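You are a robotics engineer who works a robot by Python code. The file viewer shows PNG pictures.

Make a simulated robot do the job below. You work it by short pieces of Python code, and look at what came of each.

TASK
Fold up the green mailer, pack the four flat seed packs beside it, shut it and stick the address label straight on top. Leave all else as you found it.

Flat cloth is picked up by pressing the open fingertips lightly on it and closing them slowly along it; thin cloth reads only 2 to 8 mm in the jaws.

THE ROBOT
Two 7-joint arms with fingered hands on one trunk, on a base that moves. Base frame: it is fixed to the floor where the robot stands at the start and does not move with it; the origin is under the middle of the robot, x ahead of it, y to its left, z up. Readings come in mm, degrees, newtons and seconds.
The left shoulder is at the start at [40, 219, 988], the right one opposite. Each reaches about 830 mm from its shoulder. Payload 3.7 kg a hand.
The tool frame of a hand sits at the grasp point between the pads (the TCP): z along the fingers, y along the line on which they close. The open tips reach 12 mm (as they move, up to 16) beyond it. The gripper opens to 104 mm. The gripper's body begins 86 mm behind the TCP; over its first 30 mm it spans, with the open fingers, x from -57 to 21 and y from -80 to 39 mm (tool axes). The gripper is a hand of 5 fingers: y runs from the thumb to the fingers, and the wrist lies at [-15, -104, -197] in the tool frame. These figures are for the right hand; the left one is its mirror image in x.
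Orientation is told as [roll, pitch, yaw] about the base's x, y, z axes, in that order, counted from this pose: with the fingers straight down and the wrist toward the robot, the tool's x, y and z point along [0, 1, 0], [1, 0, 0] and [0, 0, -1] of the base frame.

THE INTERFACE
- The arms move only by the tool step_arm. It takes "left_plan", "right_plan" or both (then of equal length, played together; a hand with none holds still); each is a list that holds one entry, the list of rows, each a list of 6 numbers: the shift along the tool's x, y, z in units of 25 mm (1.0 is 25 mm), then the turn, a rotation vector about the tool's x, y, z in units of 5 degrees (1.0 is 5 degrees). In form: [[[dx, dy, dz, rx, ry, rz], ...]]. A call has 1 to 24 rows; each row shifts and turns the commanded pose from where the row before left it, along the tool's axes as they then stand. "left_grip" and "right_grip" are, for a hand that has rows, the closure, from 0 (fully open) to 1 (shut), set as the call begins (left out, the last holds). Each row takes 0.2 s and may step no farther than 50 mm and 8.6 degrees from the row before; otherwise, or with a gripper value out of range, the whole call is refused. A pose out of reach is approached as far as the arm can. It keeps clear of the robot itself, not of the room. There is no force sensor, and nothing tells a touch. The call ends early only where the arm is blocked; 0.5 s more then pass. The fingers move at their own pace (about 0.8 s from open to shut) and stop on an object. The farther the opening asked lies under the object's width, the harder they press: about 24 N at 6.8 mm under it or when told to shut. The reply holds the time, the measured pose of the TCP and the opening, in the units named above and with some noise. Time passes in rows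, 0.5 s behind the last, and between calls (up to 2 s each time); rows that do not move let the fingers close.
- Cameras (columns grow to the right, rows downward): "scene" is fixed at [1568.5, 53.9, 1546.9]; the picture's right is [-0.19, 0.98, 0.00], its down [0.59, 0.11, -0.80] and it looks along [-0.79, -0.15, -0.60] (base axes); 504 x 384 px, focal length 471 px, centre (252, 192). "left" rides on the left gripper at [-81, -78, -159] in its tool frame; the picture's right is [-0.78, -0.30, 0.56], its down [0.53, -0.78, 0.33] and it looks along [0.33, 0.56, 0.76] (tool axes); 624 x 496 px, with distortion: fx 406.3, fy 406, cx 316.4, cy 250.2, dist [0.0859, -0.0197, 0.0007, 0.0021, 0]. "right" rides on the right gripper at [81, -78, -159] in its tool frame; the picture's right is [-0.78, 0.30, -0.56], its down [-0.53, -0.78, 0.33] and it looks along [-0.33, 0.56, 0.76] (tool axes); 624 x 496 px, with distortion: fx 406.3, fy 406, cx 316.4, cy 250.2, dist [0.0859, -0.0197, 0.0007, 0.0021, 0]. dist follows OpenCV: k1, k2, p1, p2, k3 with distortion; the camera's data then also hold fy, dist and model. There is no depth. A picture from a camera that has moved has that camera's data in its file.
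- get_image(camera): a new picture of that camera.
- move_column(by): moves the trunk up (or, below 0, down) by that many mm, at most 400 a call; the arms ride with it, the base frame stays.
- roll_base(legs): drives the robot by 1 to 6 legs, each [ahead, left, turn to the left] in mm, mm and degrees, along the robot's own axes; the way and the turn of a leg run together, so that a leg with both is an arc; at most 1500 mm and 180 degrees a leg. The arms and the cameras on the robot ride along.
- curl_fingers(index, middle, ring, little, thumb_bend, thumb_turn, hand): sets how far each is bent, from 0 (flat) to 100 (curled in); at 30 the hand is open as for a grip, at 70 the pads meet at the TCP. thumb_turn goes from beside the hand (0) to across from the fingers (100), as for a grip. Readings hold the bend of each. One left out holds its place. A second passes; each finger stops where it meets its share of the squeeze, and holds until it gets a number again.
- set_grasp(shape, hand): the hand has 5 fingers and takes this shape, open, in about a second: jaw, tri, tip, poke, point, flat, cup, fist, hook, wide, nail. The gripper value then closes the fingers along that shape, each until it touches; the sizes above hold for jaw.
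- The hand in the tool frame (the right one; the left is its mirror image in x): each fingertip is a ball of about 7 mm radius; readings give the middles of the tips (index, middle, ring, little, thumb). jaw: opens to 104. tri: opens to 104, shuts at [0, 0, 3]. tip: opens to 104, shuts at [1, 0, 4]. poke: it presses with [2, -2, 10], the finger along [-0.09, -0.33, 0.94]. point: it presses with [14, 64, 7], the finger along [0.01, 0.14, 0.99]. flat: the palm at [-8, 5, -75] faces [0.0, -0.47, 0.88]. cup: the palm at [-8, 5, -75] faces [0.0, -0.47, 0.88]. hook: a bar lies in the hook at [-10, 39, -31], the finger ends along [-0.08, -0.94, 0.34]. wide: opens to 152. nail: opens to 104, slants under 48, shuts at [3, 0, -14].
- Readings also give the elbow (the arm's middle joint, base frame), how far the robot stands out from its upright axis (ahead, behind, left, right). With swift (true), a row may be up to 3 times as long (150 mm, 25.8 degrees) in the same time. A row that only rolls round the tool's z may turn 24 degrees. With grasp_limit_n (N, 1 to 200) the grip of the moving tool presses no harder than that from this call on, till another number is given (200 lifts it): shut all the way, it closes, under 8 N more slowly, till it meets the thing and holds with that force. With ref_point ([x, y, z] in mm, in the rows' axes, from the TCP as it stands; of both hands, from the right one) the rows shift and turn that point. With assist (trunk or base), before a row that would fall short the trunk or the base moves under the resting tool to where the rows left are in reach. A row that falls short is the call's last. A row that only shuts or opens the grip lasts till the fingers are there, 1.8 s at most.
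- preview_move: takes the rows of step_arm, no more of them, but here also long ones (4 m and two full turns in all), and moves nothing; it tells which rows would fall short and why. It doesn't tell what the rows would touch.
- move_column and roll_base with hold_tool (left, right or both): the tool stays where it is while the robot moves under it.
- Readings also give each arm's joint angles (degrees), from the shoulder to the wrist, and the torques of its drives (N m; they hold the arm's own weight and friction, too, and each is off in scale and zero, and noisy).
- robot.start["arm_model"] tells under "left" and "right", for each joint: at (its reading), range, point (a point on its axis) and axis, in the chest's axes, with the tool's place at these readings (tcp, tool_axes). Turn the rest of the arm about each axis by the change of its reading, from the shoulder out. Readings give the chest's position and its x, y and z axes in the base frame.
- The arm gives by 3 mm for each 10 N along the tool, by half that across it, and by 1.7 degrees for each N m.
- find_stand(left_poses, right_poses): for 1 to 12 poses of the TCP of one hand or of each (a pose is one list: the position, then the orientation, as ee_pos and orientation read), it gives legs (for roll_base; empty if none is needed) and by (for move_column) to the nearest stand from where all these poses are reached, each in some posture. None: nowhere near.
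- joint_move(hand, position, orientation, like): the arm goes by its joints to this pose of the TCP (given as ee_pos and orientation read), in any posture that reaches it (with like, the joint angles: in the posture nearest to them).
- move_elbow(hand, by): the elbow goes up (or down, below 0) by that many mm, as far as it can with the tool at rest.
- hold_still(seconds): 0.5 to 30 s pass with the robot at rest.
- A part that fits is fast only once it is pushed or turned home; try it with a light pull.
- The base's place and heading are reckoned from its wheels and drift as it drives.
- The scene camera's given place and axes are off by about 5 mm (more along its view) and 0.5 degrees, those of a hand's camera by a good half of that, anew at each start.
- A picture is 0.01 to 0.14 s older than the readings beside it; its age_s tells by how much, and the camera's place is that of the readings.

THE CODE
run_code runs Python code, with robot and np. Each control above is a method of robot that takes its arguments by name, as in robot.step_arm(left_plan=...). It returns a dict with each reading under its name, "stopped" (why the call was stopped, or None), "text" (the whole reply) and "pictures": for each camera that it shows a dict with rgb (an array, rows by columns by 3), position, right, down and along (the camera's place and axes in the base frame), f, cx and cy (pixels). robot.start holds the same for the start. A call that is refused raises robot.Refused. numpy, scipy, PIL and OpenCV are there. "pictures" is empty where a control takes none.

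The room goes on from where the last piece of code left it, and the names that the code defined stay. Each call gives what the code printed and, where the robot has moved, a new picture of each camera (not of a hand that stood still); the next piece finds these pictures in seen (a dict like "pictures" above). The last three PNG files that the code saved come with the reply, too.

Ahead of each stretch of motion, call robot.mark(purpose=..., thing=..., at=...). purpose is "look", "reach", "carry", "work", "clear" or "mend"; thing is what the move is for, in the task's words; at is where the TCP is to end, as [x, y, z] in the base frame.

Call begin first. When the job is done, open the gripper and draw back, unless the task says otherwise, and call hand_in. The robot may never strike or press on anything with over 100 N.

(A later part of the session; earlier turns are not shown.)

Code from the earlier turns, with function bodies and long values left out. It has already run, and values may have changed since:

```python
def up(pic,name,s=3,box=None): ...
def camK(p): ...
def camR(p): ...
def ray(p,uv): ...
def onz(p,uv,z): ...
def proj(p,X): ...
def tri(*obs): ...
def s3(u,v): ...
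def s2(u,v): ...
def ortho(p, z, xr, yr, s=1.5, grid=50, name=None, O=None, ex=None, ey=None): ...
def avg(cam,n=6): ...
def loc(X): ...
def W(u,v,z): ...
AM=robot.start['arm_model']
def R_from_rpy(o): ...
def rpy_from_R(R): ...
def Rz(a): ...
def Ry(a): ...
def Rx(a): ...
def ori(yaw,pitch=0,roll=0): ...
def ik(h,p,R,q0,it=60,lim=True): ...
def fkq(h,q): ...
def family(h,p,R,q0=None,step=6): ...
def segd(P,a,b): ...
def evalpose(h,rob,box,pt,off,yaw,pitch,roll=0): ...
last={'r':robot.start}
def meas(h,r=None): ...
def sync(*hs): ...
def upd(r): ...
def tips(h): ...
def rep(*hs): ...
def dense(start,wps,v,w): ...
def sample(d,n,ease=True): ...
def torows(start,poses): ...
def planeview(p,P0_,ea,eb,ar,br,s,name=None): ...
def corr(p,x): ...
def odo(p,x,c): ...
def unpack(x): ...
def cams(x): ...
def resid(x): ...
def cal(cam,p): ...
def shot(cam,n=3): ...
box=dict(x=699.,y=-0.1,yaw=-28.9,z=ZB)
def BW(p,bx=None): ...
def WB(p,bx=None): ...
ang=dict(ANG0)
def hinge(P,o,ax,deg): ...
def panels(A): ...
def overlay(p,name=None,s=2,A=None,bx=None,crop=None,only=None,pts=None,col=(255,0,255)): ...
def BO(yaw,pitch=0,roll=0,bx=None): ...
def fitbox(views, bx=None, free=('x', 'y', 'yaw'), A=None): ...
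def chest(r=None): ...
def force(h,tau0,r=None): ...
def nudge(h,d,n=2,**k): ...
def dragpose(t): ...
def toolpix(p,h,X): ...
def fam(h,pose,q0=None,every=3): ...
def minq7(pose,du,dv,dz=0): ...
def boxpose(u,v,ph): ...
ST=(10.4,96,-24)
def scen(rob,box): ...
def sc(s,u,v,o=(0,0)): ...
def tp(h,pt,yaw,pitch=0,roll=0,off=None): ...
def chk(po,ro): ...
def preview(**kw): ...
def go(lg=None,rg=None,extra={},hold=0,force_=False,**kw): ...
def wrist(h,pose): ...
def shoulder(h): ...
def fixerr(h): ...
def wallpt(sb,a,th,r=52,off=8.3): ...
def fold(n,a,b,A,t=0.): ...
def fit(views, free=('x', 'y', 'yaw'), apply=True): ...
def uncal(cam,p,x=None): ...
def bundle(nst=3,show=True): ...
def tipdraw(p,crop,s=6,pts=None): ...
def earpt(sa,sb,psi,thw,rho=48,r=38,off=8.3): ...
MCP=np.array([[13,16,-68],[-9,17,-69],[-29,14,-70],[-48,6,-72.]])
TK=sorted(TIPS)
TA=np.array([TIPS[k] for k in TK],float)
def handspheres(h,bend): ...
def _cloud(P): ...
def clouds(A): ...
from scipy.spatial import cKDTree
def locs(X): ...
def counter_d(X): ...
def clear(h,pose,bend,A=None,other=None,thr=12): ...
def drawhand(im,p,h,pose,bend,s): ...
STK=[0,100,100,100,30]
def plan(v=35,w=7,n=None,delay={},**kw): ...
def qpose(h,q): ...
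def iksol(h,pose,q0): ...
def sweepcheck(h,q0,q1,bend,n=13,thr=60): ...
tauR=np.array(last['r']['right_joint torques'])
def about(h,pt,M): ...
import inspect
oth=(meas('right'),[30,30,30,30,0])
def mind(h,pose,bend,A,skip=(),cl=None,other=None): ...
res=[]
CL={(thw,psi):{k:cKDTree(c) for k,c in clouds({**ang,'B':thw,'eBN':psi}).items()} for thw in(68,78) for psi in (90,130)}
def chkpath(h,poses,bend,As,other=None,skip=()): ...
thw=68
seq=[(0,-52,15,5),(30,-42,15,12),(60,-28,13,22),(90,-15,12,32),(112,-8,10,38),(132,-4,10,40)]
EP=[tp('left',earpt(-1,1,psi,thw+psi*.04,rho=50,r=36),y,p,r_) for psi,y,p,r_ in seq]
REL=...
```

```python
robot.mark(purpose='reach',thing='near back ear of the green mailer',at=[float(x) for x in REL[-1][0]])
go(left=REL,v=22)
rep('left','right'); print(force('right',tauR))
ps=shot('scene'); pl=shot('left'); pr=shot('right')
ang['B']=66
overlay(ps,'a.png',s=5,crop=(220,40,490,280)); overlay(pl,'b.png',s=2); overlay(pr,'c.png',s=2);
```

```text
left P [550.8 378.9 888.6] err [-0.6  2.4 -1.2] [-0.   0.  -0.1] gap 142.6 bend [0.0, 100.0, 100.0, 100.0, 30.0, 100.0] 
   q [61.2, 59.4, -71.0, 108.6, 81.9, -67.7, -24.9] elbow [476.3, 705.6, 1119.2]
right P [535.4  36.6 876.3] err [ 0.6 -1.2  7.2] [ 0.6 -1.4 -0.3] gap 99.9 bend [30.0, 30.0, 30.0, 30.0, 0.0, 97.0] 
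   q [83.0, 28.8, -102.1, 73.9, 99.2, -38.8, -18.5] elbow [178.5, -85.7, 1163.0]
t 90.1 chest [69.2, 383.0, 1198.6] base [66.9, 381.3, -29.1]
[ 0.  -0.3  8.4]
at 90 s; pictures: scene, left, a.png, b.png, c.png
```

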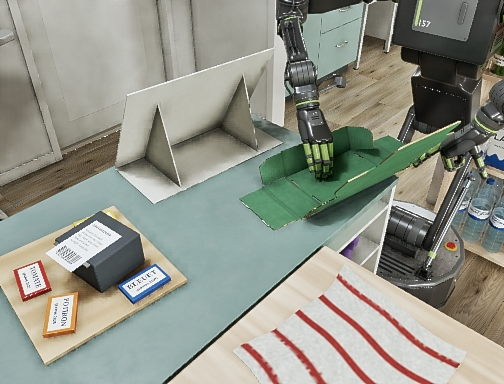

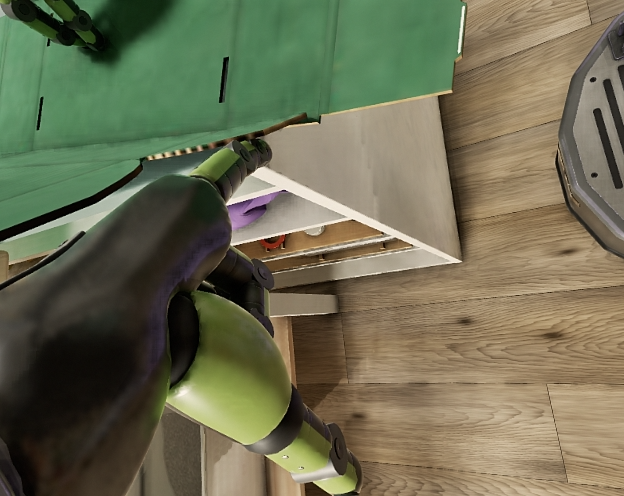

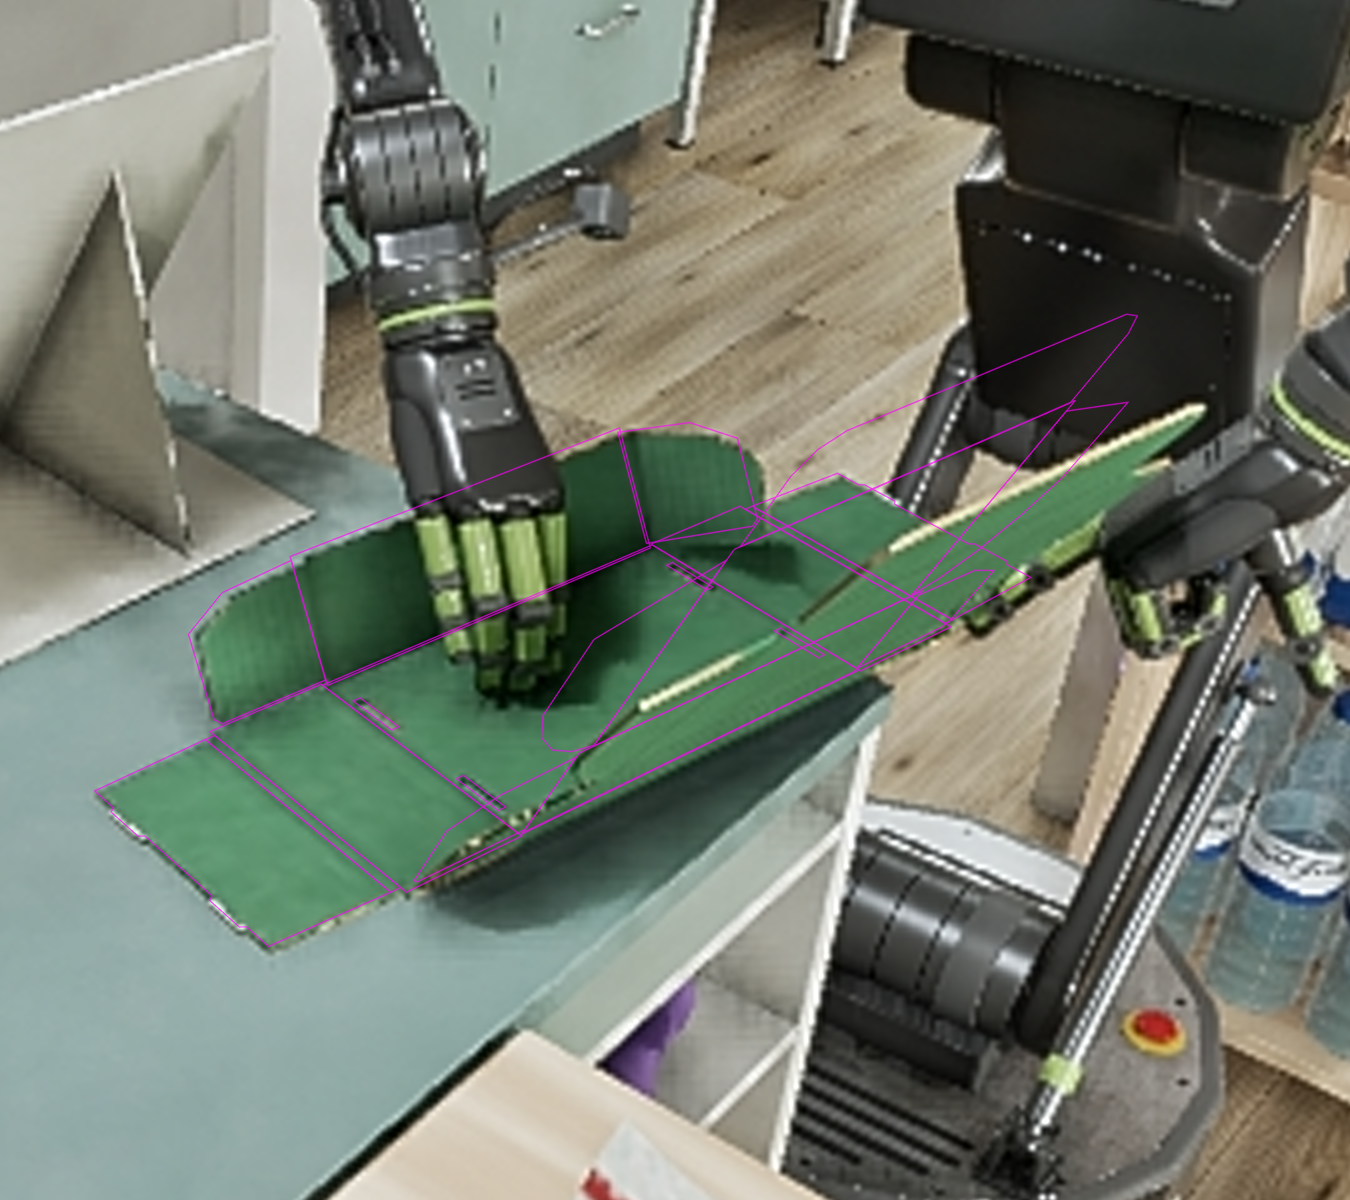

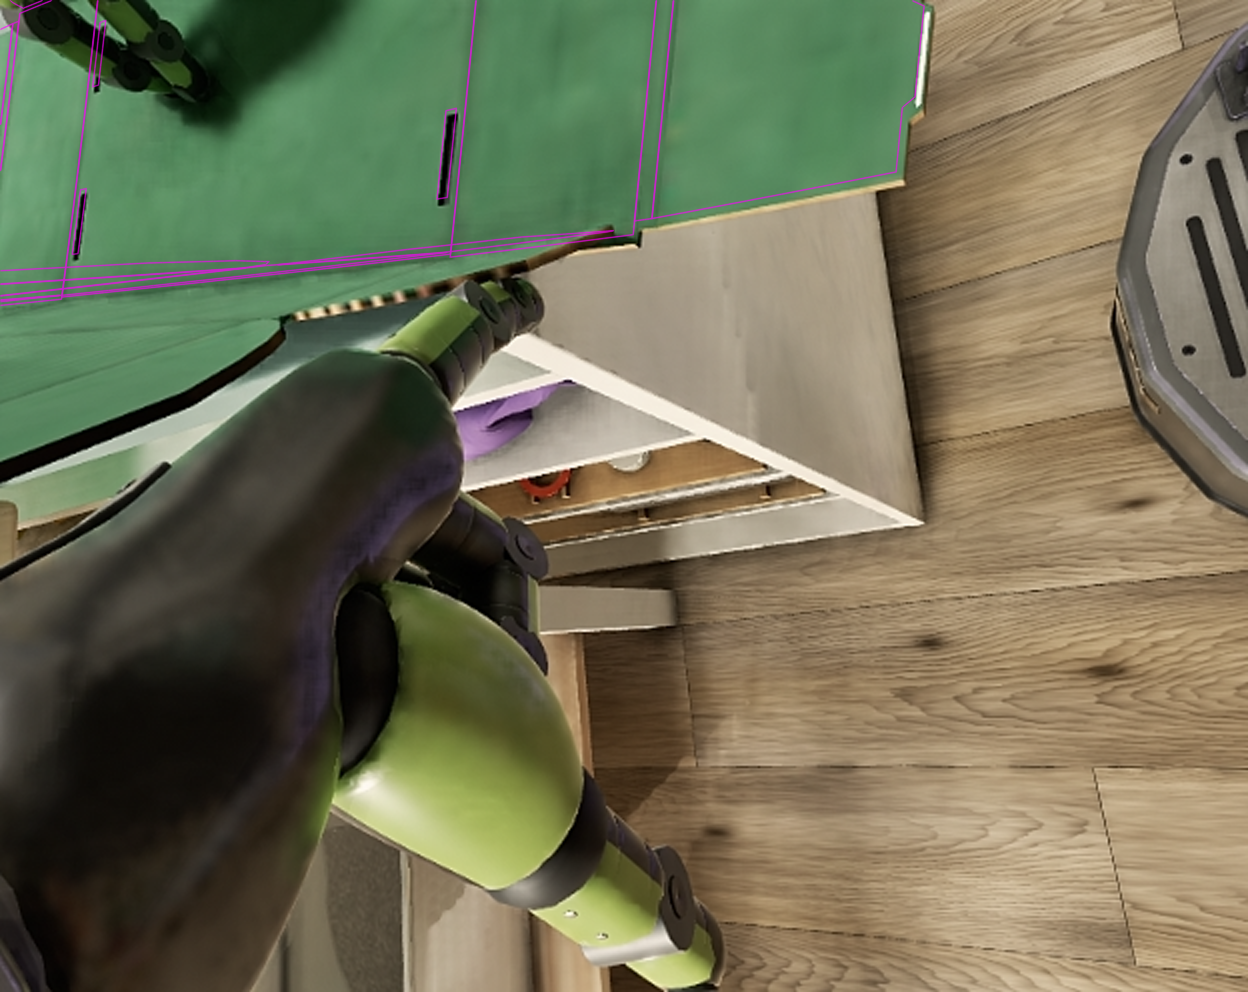

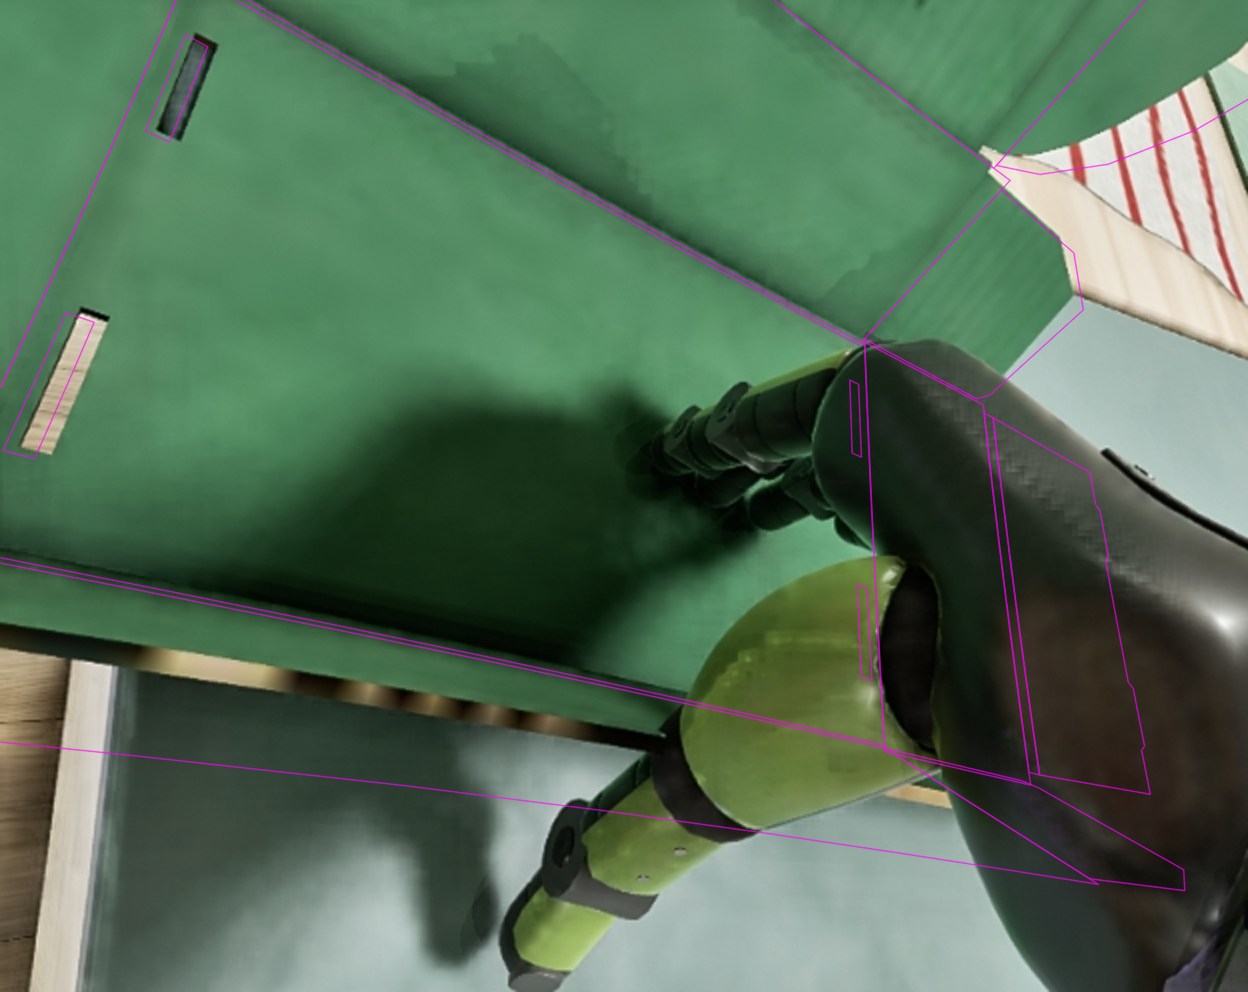

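```python
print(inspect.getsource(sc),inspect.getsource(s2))
fit([(pr,[('B',104.3,143,s2(981,150)),('e',156,137,s2(1061,237)),('e',180.8,124,s2(1074,292))]),
     (ps,[('tuck',-90,347,sc(5,1200,408,(220,40))),('tuck',90,347,sc(5,642,708,(220,40)))]),
     (pl,[('e',-180.8,80,s2(610,230)),('B',-104.3,143,s2(287,318))])],free=('B','lid','eBN'))
overlay(ps,'a.png',s=5,crop=(220,40,490,280)); overlay(pl,'b.png',s=2); overlay(pr,'c.png',s=2);
print(clear('left',meas('left'),STK,ang))
```

```text
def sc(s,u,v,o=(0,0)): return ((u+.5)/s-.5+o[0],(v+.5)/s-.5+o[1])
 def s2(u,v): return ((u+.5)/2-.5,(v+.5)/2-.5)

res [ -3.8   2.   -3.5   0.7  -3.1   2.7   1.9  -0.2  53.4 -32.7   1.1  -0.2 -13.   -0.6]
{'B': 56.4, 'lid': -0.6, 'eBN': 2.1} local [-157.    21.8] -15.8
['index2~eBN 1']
at 90 s; pictures: a.png, b.png, c.png
```

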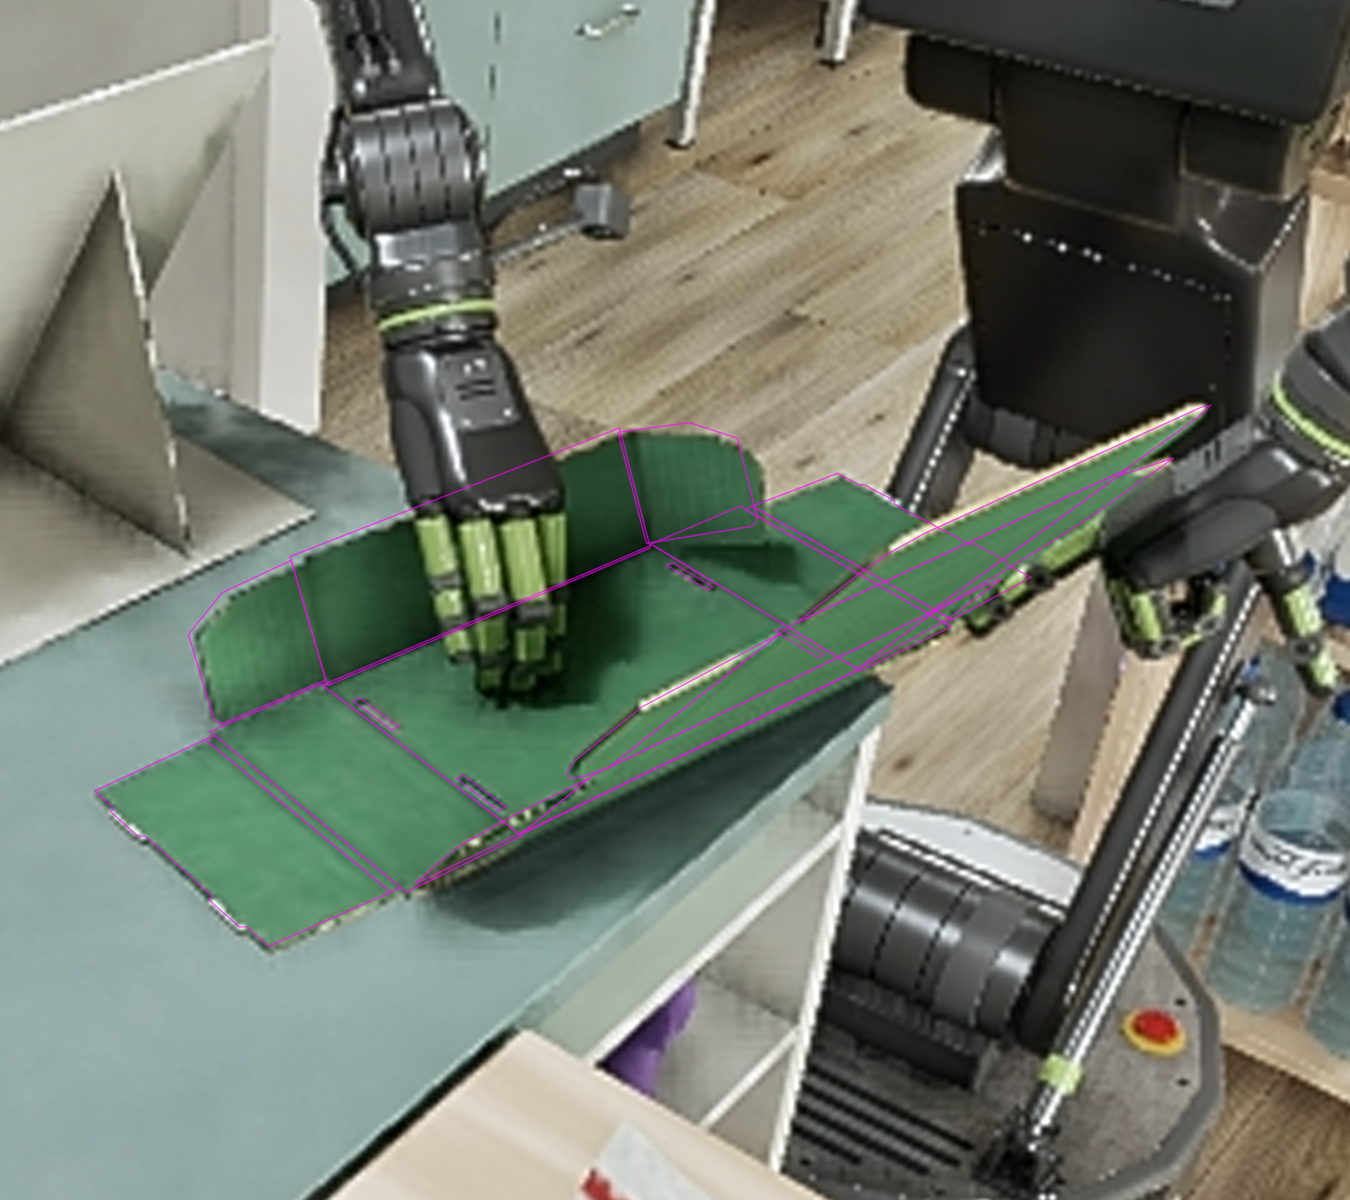

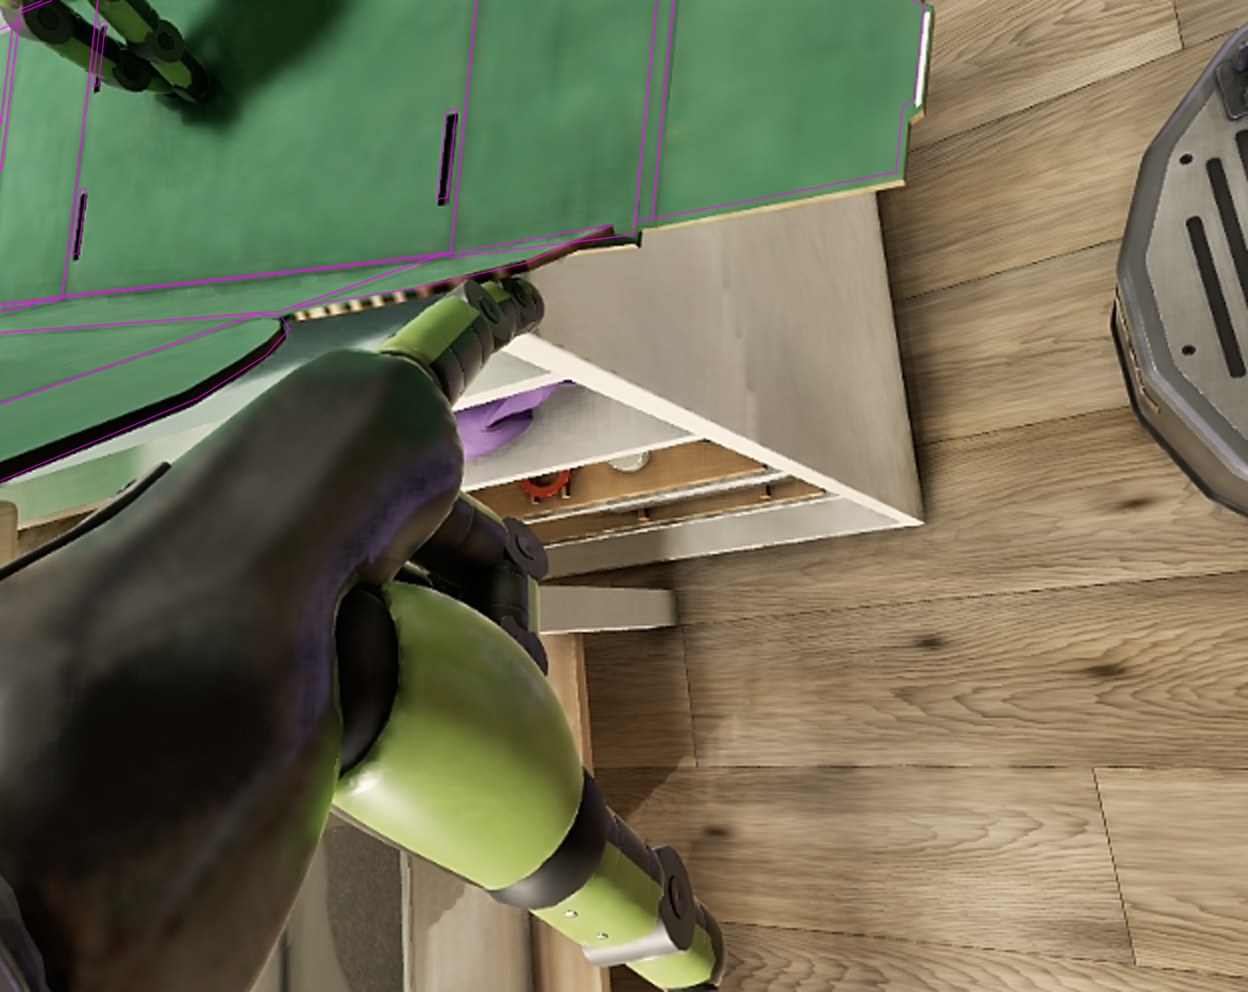

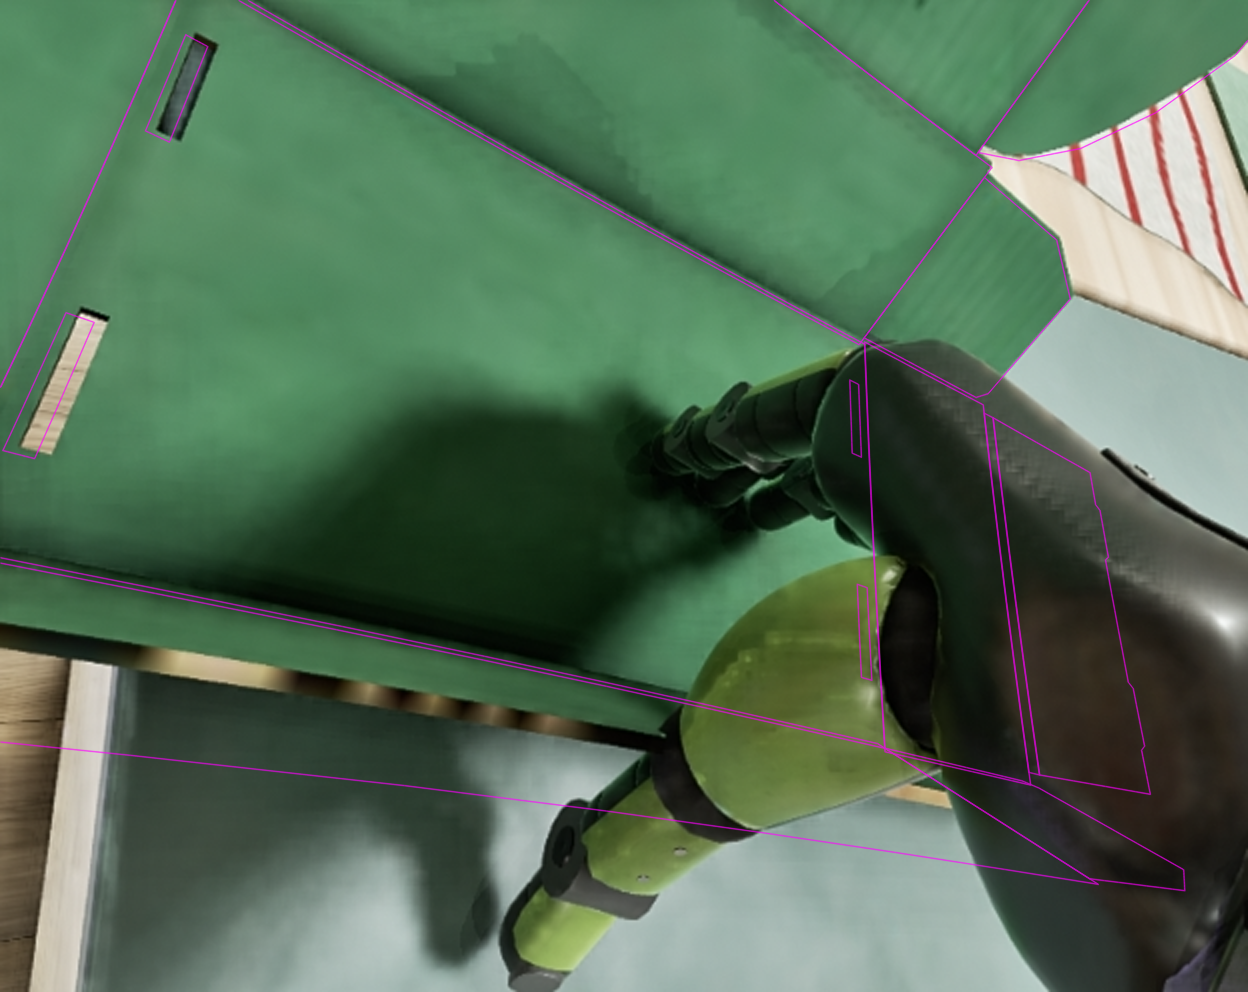

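```python
seq=[(12,-50,15,6,58),(35,-41,15,13,60),(62,-28,13,22,61),(90,-17,12,30,60),(112,-10,10,36,59),(133,-6,10,38,58)]
EP=[tp('left',earpt(-1,1,psi,tw,rho=50,r=34),y,p,r_) for psi,y,p,r_,tw in seq]
chkpath('left',EP,STK,[{**ang,'B':s[4],'eBN':s[0]} for s in seq],oth)
print(TK); print(TA.round()); print(MCP)
print(np.array(last['r']['right_fingertips']), WB(tips('right')).round(1))
print([k for k in last['r'].keys()])
```

```text
[-217.  173.   32.] ['index2~eBN -2', 'palm~dN 8']
[-222.  148.   44.] ['index3~eBN 0', 'palm~dN -1']
[-221.  117.   52.] ['index3~eBN 0']
[-208.   96.   58.] ['index3~eBN 0']
[-193.   88.   57.] ['index3~eBN 0']
[-178.   89.   54.] ['index3~eBN 0']
[0, 15, 30, 50, 70, 85, 100]
[[[ 10.  96. -24.]
  [-10. 100. -24.]
  [-30.  95. -25.]
  [-50.  80. -35.]
  [  0. -83. -14.]]

 [[  6.  83. -14.]
  [-11.  83. -13.]
  [-28.  82. -16.]
  [-44.  75. -33.]
  [  0. -72.  -4.]]

 [[  6.  58.   3.]
  [-11.  59.   4.]
  [-28.  60.   0.]
  [-43.  57. -19.]
  [  0. -60.   2.]]

 [[  6.  32.   7.]
  [-11.  32.   7.]
  [-28.  33.   3.]
  [-42.  33. -13.]
  [  0. -33.   6.]]

 [[  6.   7.   4.]
  [-11.   7.   4.]
  [-27.   8.   0.]
  [-42.  10. -12.]
  [  0.  -8.   3.]]

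 [[  5. -12. -25.]
  [-10. -12. -25.]
  [-25. -14. -28.]
  [-36. -10. -28.]
  [  0.  -5. -10.]]

 [[  6.  -7. -56.]
  [ -9.  -7. -57.]
  [-26.  -9. -63.]
  [-33. -19. -53.]
  [  0.  -5. -20.]]]
[[ 13.  16. -68.]
 [ -9.  17. -69.]
 [-29.  14. -70.]
 [-48.   6. -72.]]
[[  6.2  58.6   3. ]
 [-10.6  59.6   3.9]
 [-28.3  59.4   0.2]
 [-43.3  56.9 -18.7]
 [  0.2 -64.3  -0.8]] [[  26.2   -7.     8.8]
 [  42.6  -10.9    7.9]
 [  59.6  -16.    11.7]
 [  73.3  -22.3   30.7]
 [  -2.9 -126.5   15.1]]
['stopped', 'text', 'time_s', 'left_ee_pos', 'left_orientation', 'left_finger_gap', 'left_shape', 'left_bend', 'left_fingertips', 'left_joint angles', 'left_joint torques', 'left_elbow', 'right_ee_pos', 'right_orientation', 'right_finger_gap', 'right_shape', 'right_bend', 'right_fingertips', 'right_joint angles', 'right_joint torques', 'right_elbow', 'trunk travel left (down, up)', 'robot x, y, heading', 'stands out', 'chest position', 'chest axes', 'pictures', 'arm_model', 'right hand out of reach, approached as far as the arm can', "left joints allow a turn about the tool's z of", "right joints allow a turn about the tool's z of"]
at 90 s; pictures: none, as the robot has not moved
```

```python
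seq=[(10,-45,15,10,58),(35,-32,14,20,60),(62,-22,12,27,61),(90,-15,11,32,60),(112,-10,10,36,59),(133,-6,10,38,58)]
EP=[tp('left',earpt(-1,1,psi,tw,rho=50,r=34),y,p,r_) for psi,y,p,r_,tw in seq]
chkpath('left',EP,STK,[{**ang,'B':s[4],'eBN':s[0]} for s in seq],oth)
robot.mark(purpose='work',thing='near back ear of the green mailer',at=[float(x) for x in EP[-1][0]])
go(left=EP,v=20,w=6)
rep('left','right'); print(force('right',tauR))
ps=shot('scene'); pl=shot('left'); pr=shot('right')
ang['eBN']=130
overlay(ps,'a.png',s=5,crop=(220,40,490,280)); overlay(pl,'b.png',s=2); overlay(pr,'c.png',s=2);
```

```text
[-223.  171.   32.] ['index2~eBN -3', 'palm~dN 8']
[-232.  139.   44.] ['index3~eBN 0']
[-226.  110.   52.] ['index3~eBN 0']
[-209.   93.   57.] ['index3~eBN 0']
[-193.   88.   57.] ['index3~eBN 0']
[-178.   89.   54.] ['index3~eBN 0']
left P [504.9 281.5 919.6] err [-0.2 -0.6  1.9] [-0.1 -0.1 -0.1] gap 149.8 bend [0.0, 100.0, 100.0, 100.0, 30.0, 100.0] 
   q [62.8, 26.7, -82.3, 120.0, 23.7, -111.7, 41.2] elbow [500.8, 534.3, 1071.1]
right P [534.1  35.7 876.2] err [-0.7 -2.1  7.1] [ 0.3 -1.4 -0.2] gap 101.1 bend [30.0, 29.0, 30.0, 30.0, 18.0, 97.0] 
   q [83.0, 28.8, -102.3, 74.0, 98.8, -38.5, -18.3] elbow [177.9, -85.4, 1159.4]
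t 92.7 chest [68.9, 380.1, 1200.6] base [66.9, 381.3, -29.1]
[ 1.3 -0.3  9. ]
at 93 s; pictures: scene, left, a.png, b.png, c.png
```

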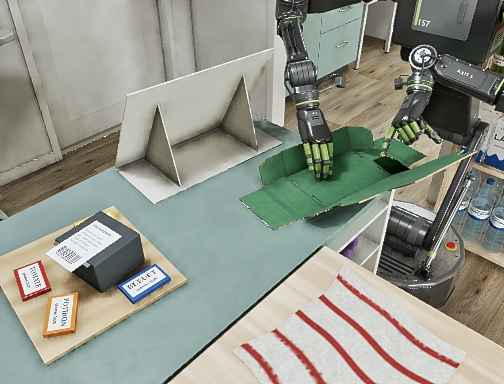

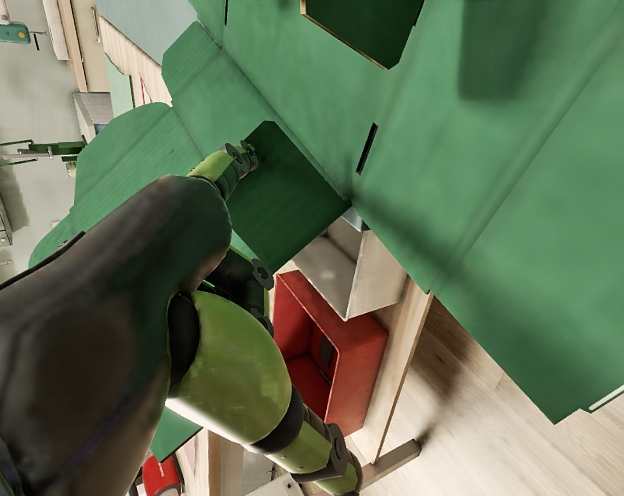

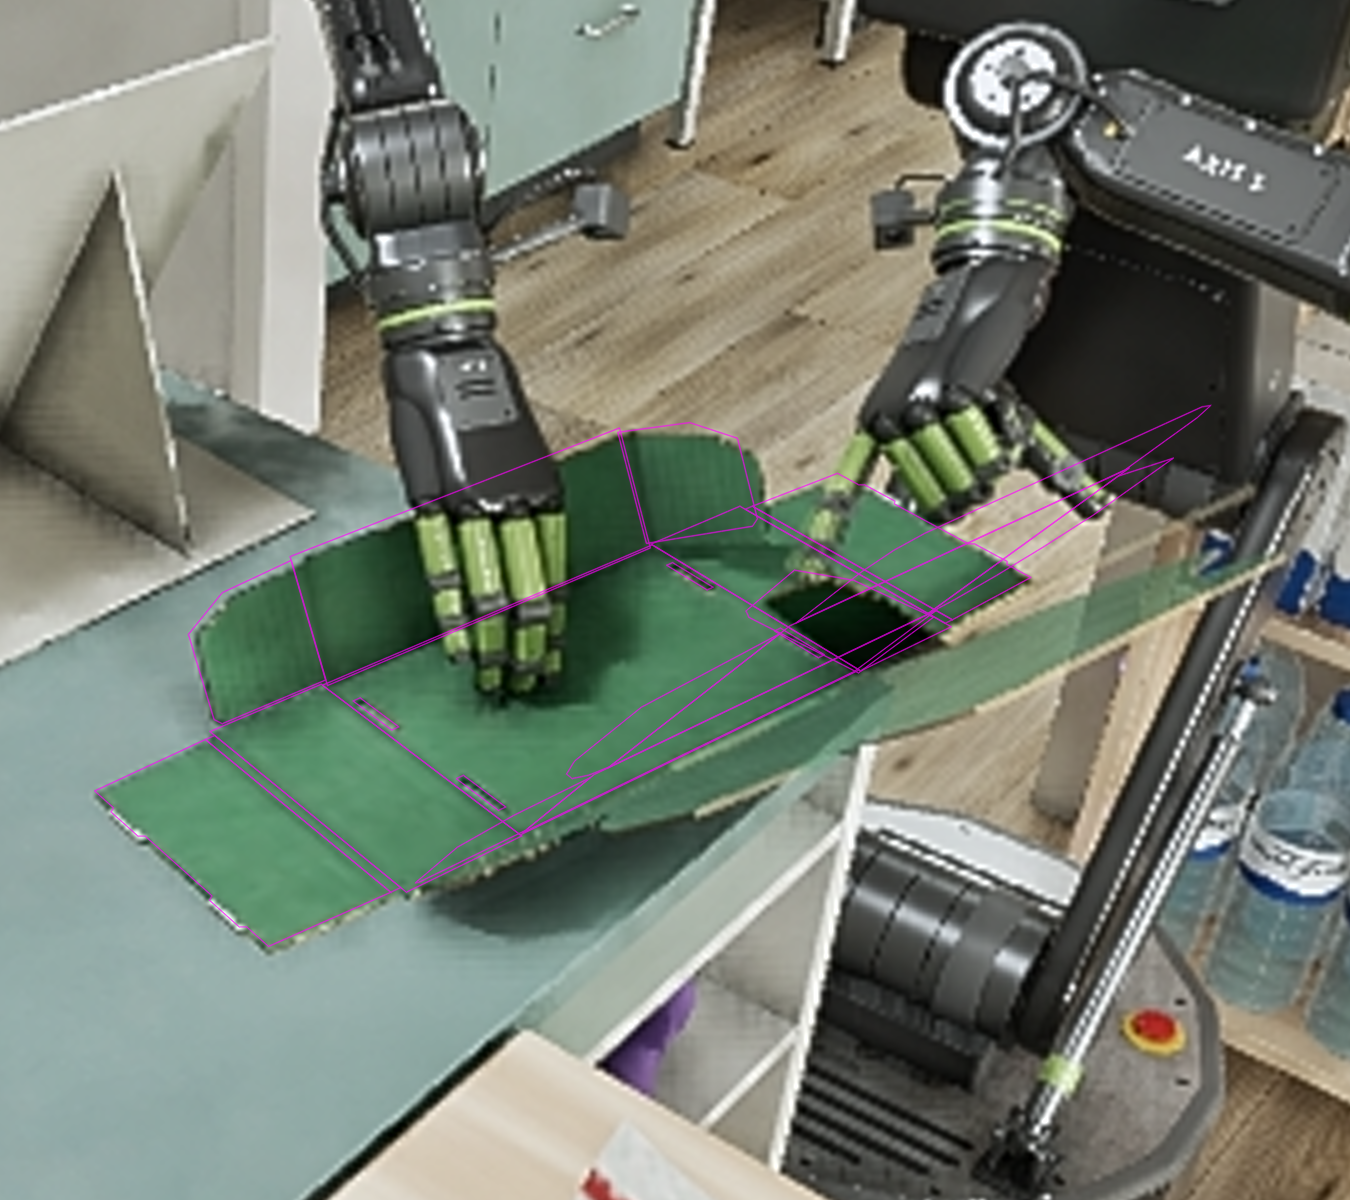

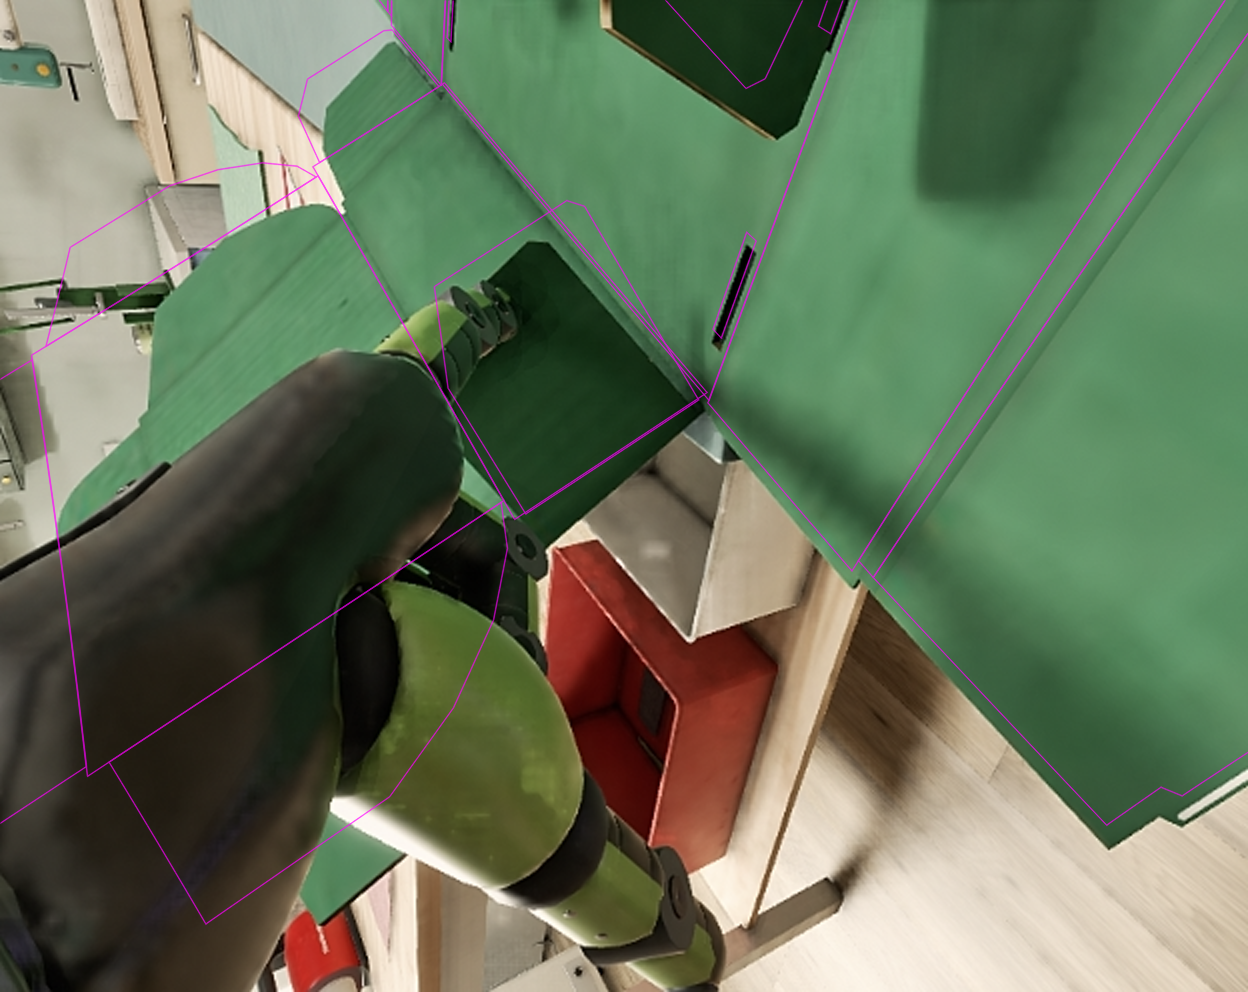

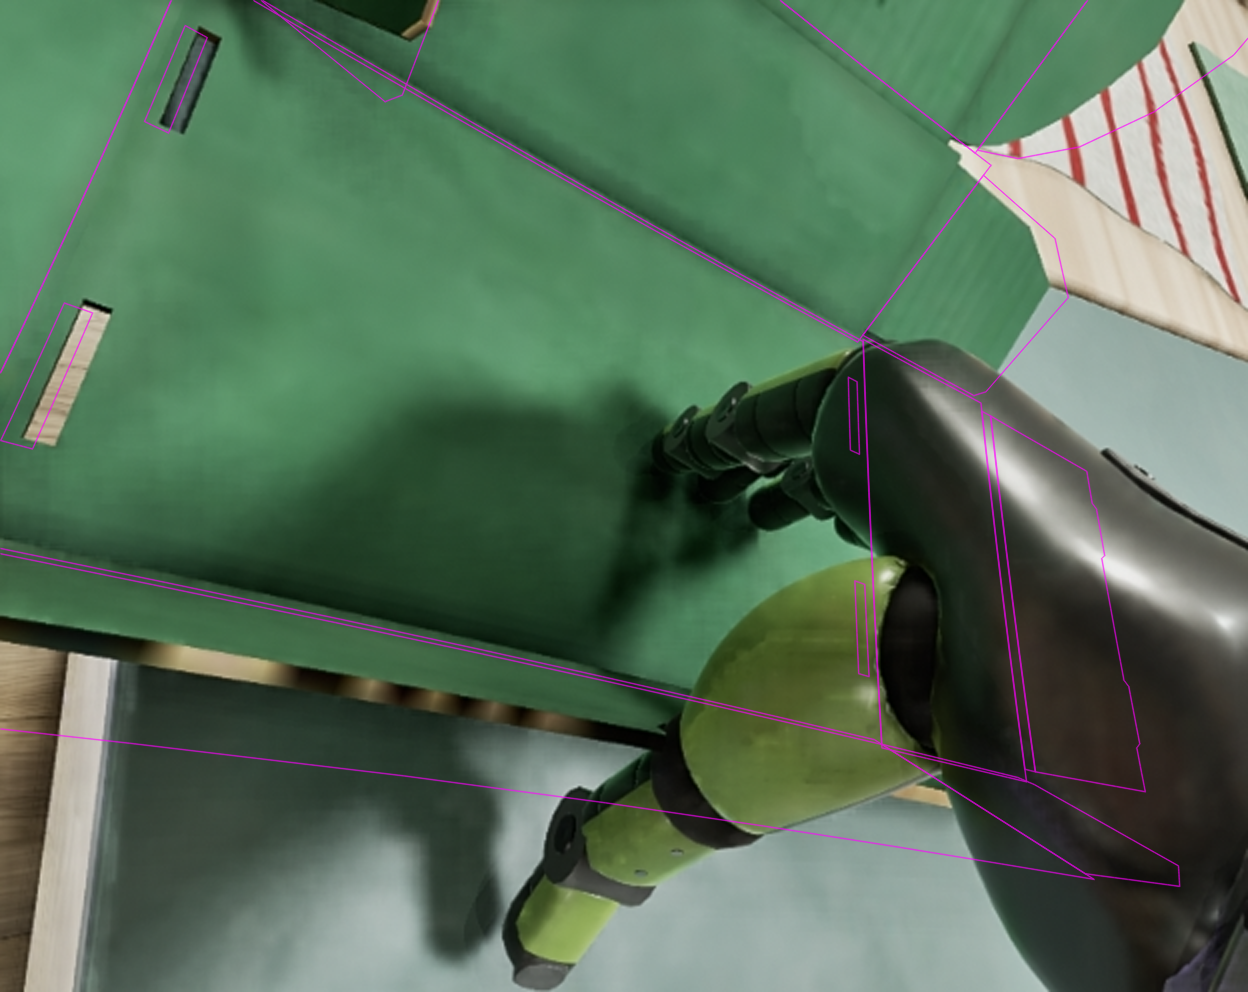

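```python
ps=shot('scene'); pl=shot('left'); pr=shot('right')
fit([(pr,[('B',104.3,143,s2(950,142)),('e',156,137,s2(1031,228)),('e',180.8,124,s2(1052,286)),('e',-177,76.5,s2(410,38)),('e',-180.8,80,s2(428,24))]),
     (pl,[('e',-177,76.5,s2(548,243)),('e',-180.8,80,s2(528,241)),('e',-177,-76.5,s2(797,126)),('e',-180.8,-80,s2(776,136)),('e',-180.8,-124,s2(606,26)),('i',-256.8,67.8,s2(1110,848)),('o',-184.3,74.5,s2(855,587)),('base',-108.7,24,s2(750,248)),('base',-108.7,54,s2(718,346))]),
     ],free=('x','y','yaw','B','eBN','F','eFN','oN'),apply=False)
overlay(ps,'a.png',s=5,crop=(220,40,490,280));
```

```text
res [-4.9  0.5 -4.7 -0.4 -5.3  0.5 -1.5  0.4 -0.9  2.2  2.7  1.3  3.7  1.4 -1.8 -0.5 -0.5  1.1  3.   0.  -1.9 -6.9 -0.4 -2.9  0.2  0.9 -1.1 -0.8]
{'x': 569.8, 'y': 96.4, 'yaw': -45.2, 'B': 42.4, 'eBN': 133.1, 'F': 68.0, 'eFN': 71.3, 'oN': -0.8} local [-158.4   24. ] -16.4
at 93 s; pictures: a.png
```

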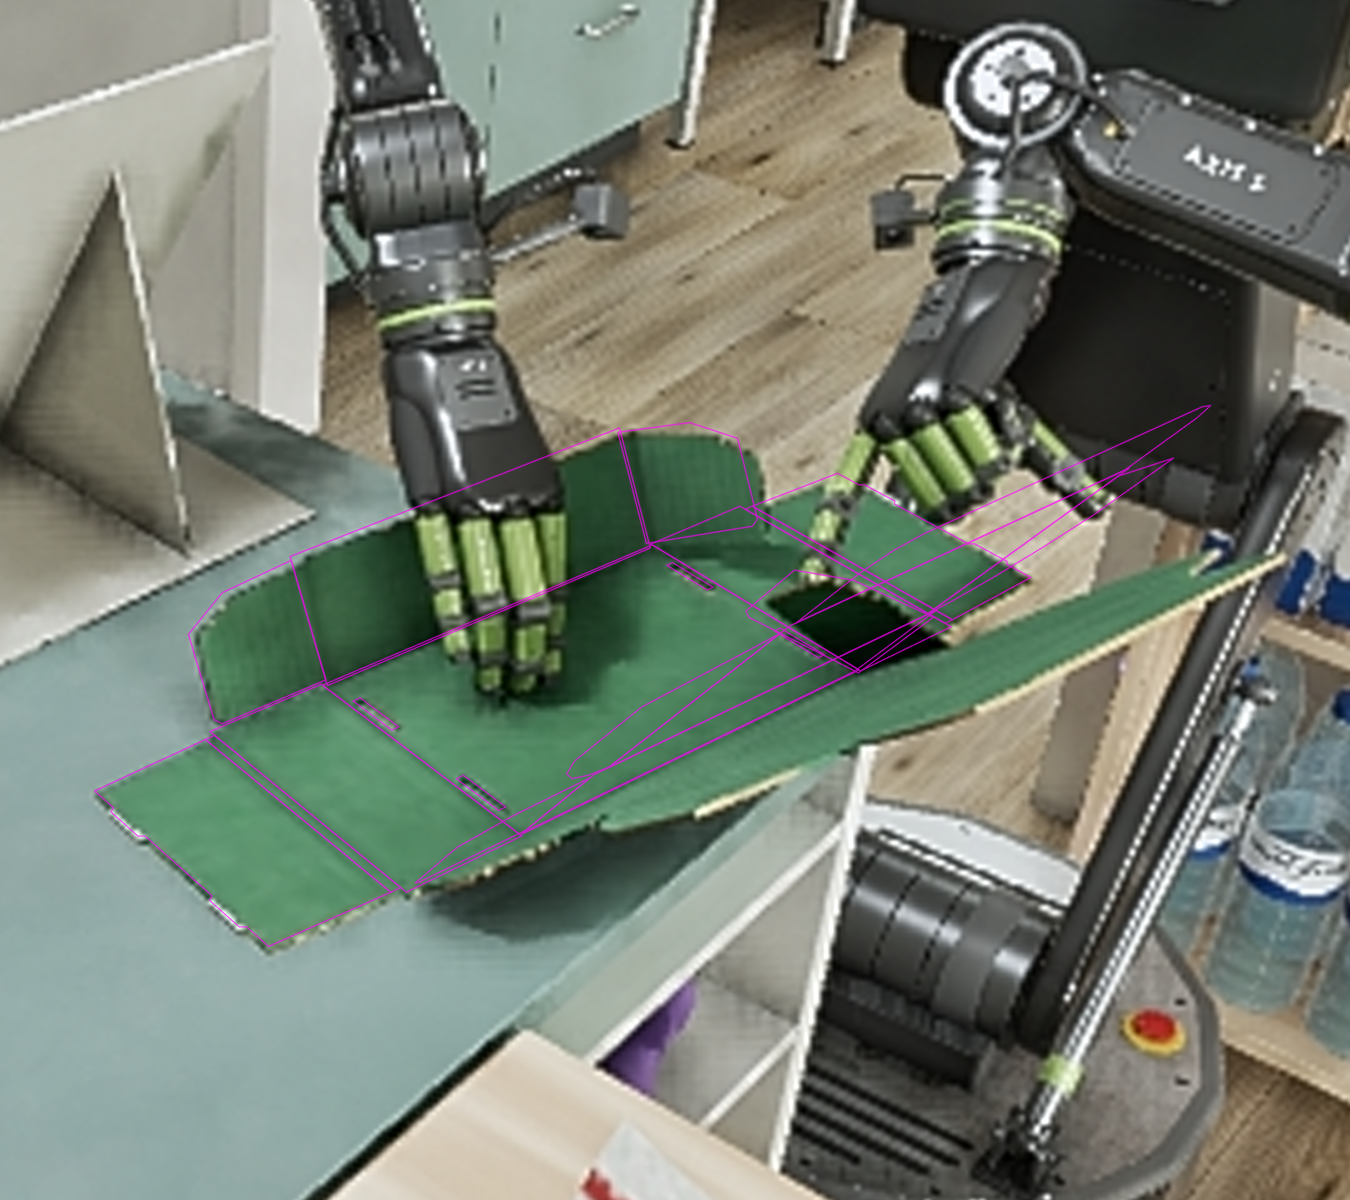

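```python
ang.update(F=66,eFN=72,B=42.4,eBN=133)
print(WB(shoulder('left')).round(),WB(shoulder('right')).round())
print(np.array(AM['left']['range']).T)
def handpts(h,pose,bend):
    P,r,nm=handspheres(h,bend); return pose[0]+P@pose[1].T,r,nm
def tipoff(h,bend):
    return np.array([[np.interp(bend[i],TK,TA[:,i,k]) for k in range(3)] for i in range(5)])*([1,1,1] if h=='right' else [-1,1,1])
def Rb(yaw,pit,roll): return BO(yaw,pit,roll)
def Ryz(y,z):
    z=np.array(z,float); z/=np.linalg.norm(z); y=np.array(y,float); y-=z*(y@z); y/=np.linalg.norm(y)
    return Rz(box['yaw'])@np.c_[np.cross(y,z),y,z]
def shake(az,el,sup):
    # left handshake: z azimuth az (deg, + left), elevation el (neg down), sup: thumb raised
    M=Rz(az)@Ry(-el)@Rx(-sup); return Ryz(M@[0,1,0],M@[1,0,0])
def flappt(o,phi,d,b,sa=-1,off=9.3):
    m='N' if sa<0 else 'F'; A={**ang,'o'+m:o,'r'+m:phi/2,'i'+m:phi/2}
    return fold('i',sa*(190+d),b,A,-1.2-off) if d>=0 else fold('o',sa*(184.3+d),b,A,-1.2-off)
A1={**ang,'F':90,'B':90,'eFN':90,'eBN':90,'oN':90,'rN':22,'iN':23}
cl1={k:cKDTree(c) for k,c in clouds(A1).items()}
def cornerpose(R,bend,T):
    # thumb tip at (T[0],*,T[2]); shift in b so that the nearest fingertip touches the upright back wall
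    off=tipoff('left',bend); P=BW(T)-R@off[4]; tb=WB(P+off@R.T); k=np.argmin(tb[:4,1]); db=82-tb[k,1]
    P=P+Rz(box['yaw'])@[0,db,0]; return (P,R),WB(P+off@R.T),k
res=[]
for bd in (30,40,50):
  bend=[bd]*5
  for az in (-40,-30,-20,-10):
    for el in (-30,-15,0,10):
      for sup in (10,20,30,40):
        po,tb,k=cornerpose(shake(az,el,sup),bend,flappt(90,45,20,0))
        m=mind('left',po,bend,None,skip=[('iN','thumb2'),('B','index3'),('B','middle3'),('B','ring3'),('B','little3'),('rN','thumb2')],cl=cl1)
        if 28<tb[k,2]<60 and tb[k,0]>-95 and m[0]>3: res.append((round(m[0]),m[1],bd,az,el,sup,k,tb[k].round(),tb[4].round()))
for x in sorted(res,key=lambda x:-x[0])[:40]: print(x)
```

```text
[-579.   74.  337.] [-462. -348.  337.]
[[ -66.  -23. -147.    2. -164. -115. -172.]
 [ 170.  147.  147.  144.  164.  115.  172.]]
(7, 'index3~lid', 40, -30, 0, 20, np.int64(2), array([-69.,  82.,  36.]), array([-105.,   13.,   94.]))
(6, 'little1~oN', 40, -30, 10, 20, np.int64(2), array([-60.,  82.,  36.]), array([-105.,   18.,   94.]))
(6, 'middle3~lid', 50, -20, 10, 20, np.int64(2), array([-82.,  82.,  45.]), array([-105.,   35.,   94.]))
(5, 'middle3~lid', 50, -30, 10, 20, np.int64(2), array([-74.,  82.,  45.]), array([-105.,   39.,   94.]))
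(4, 'middle3~lid', 50, -30, 0, 20, np.int64(2), array([-82.,  82.,  45.]), array([-105.,   35.,   94.]))
at 93 s; pictures: none, as the robot has not moved
```

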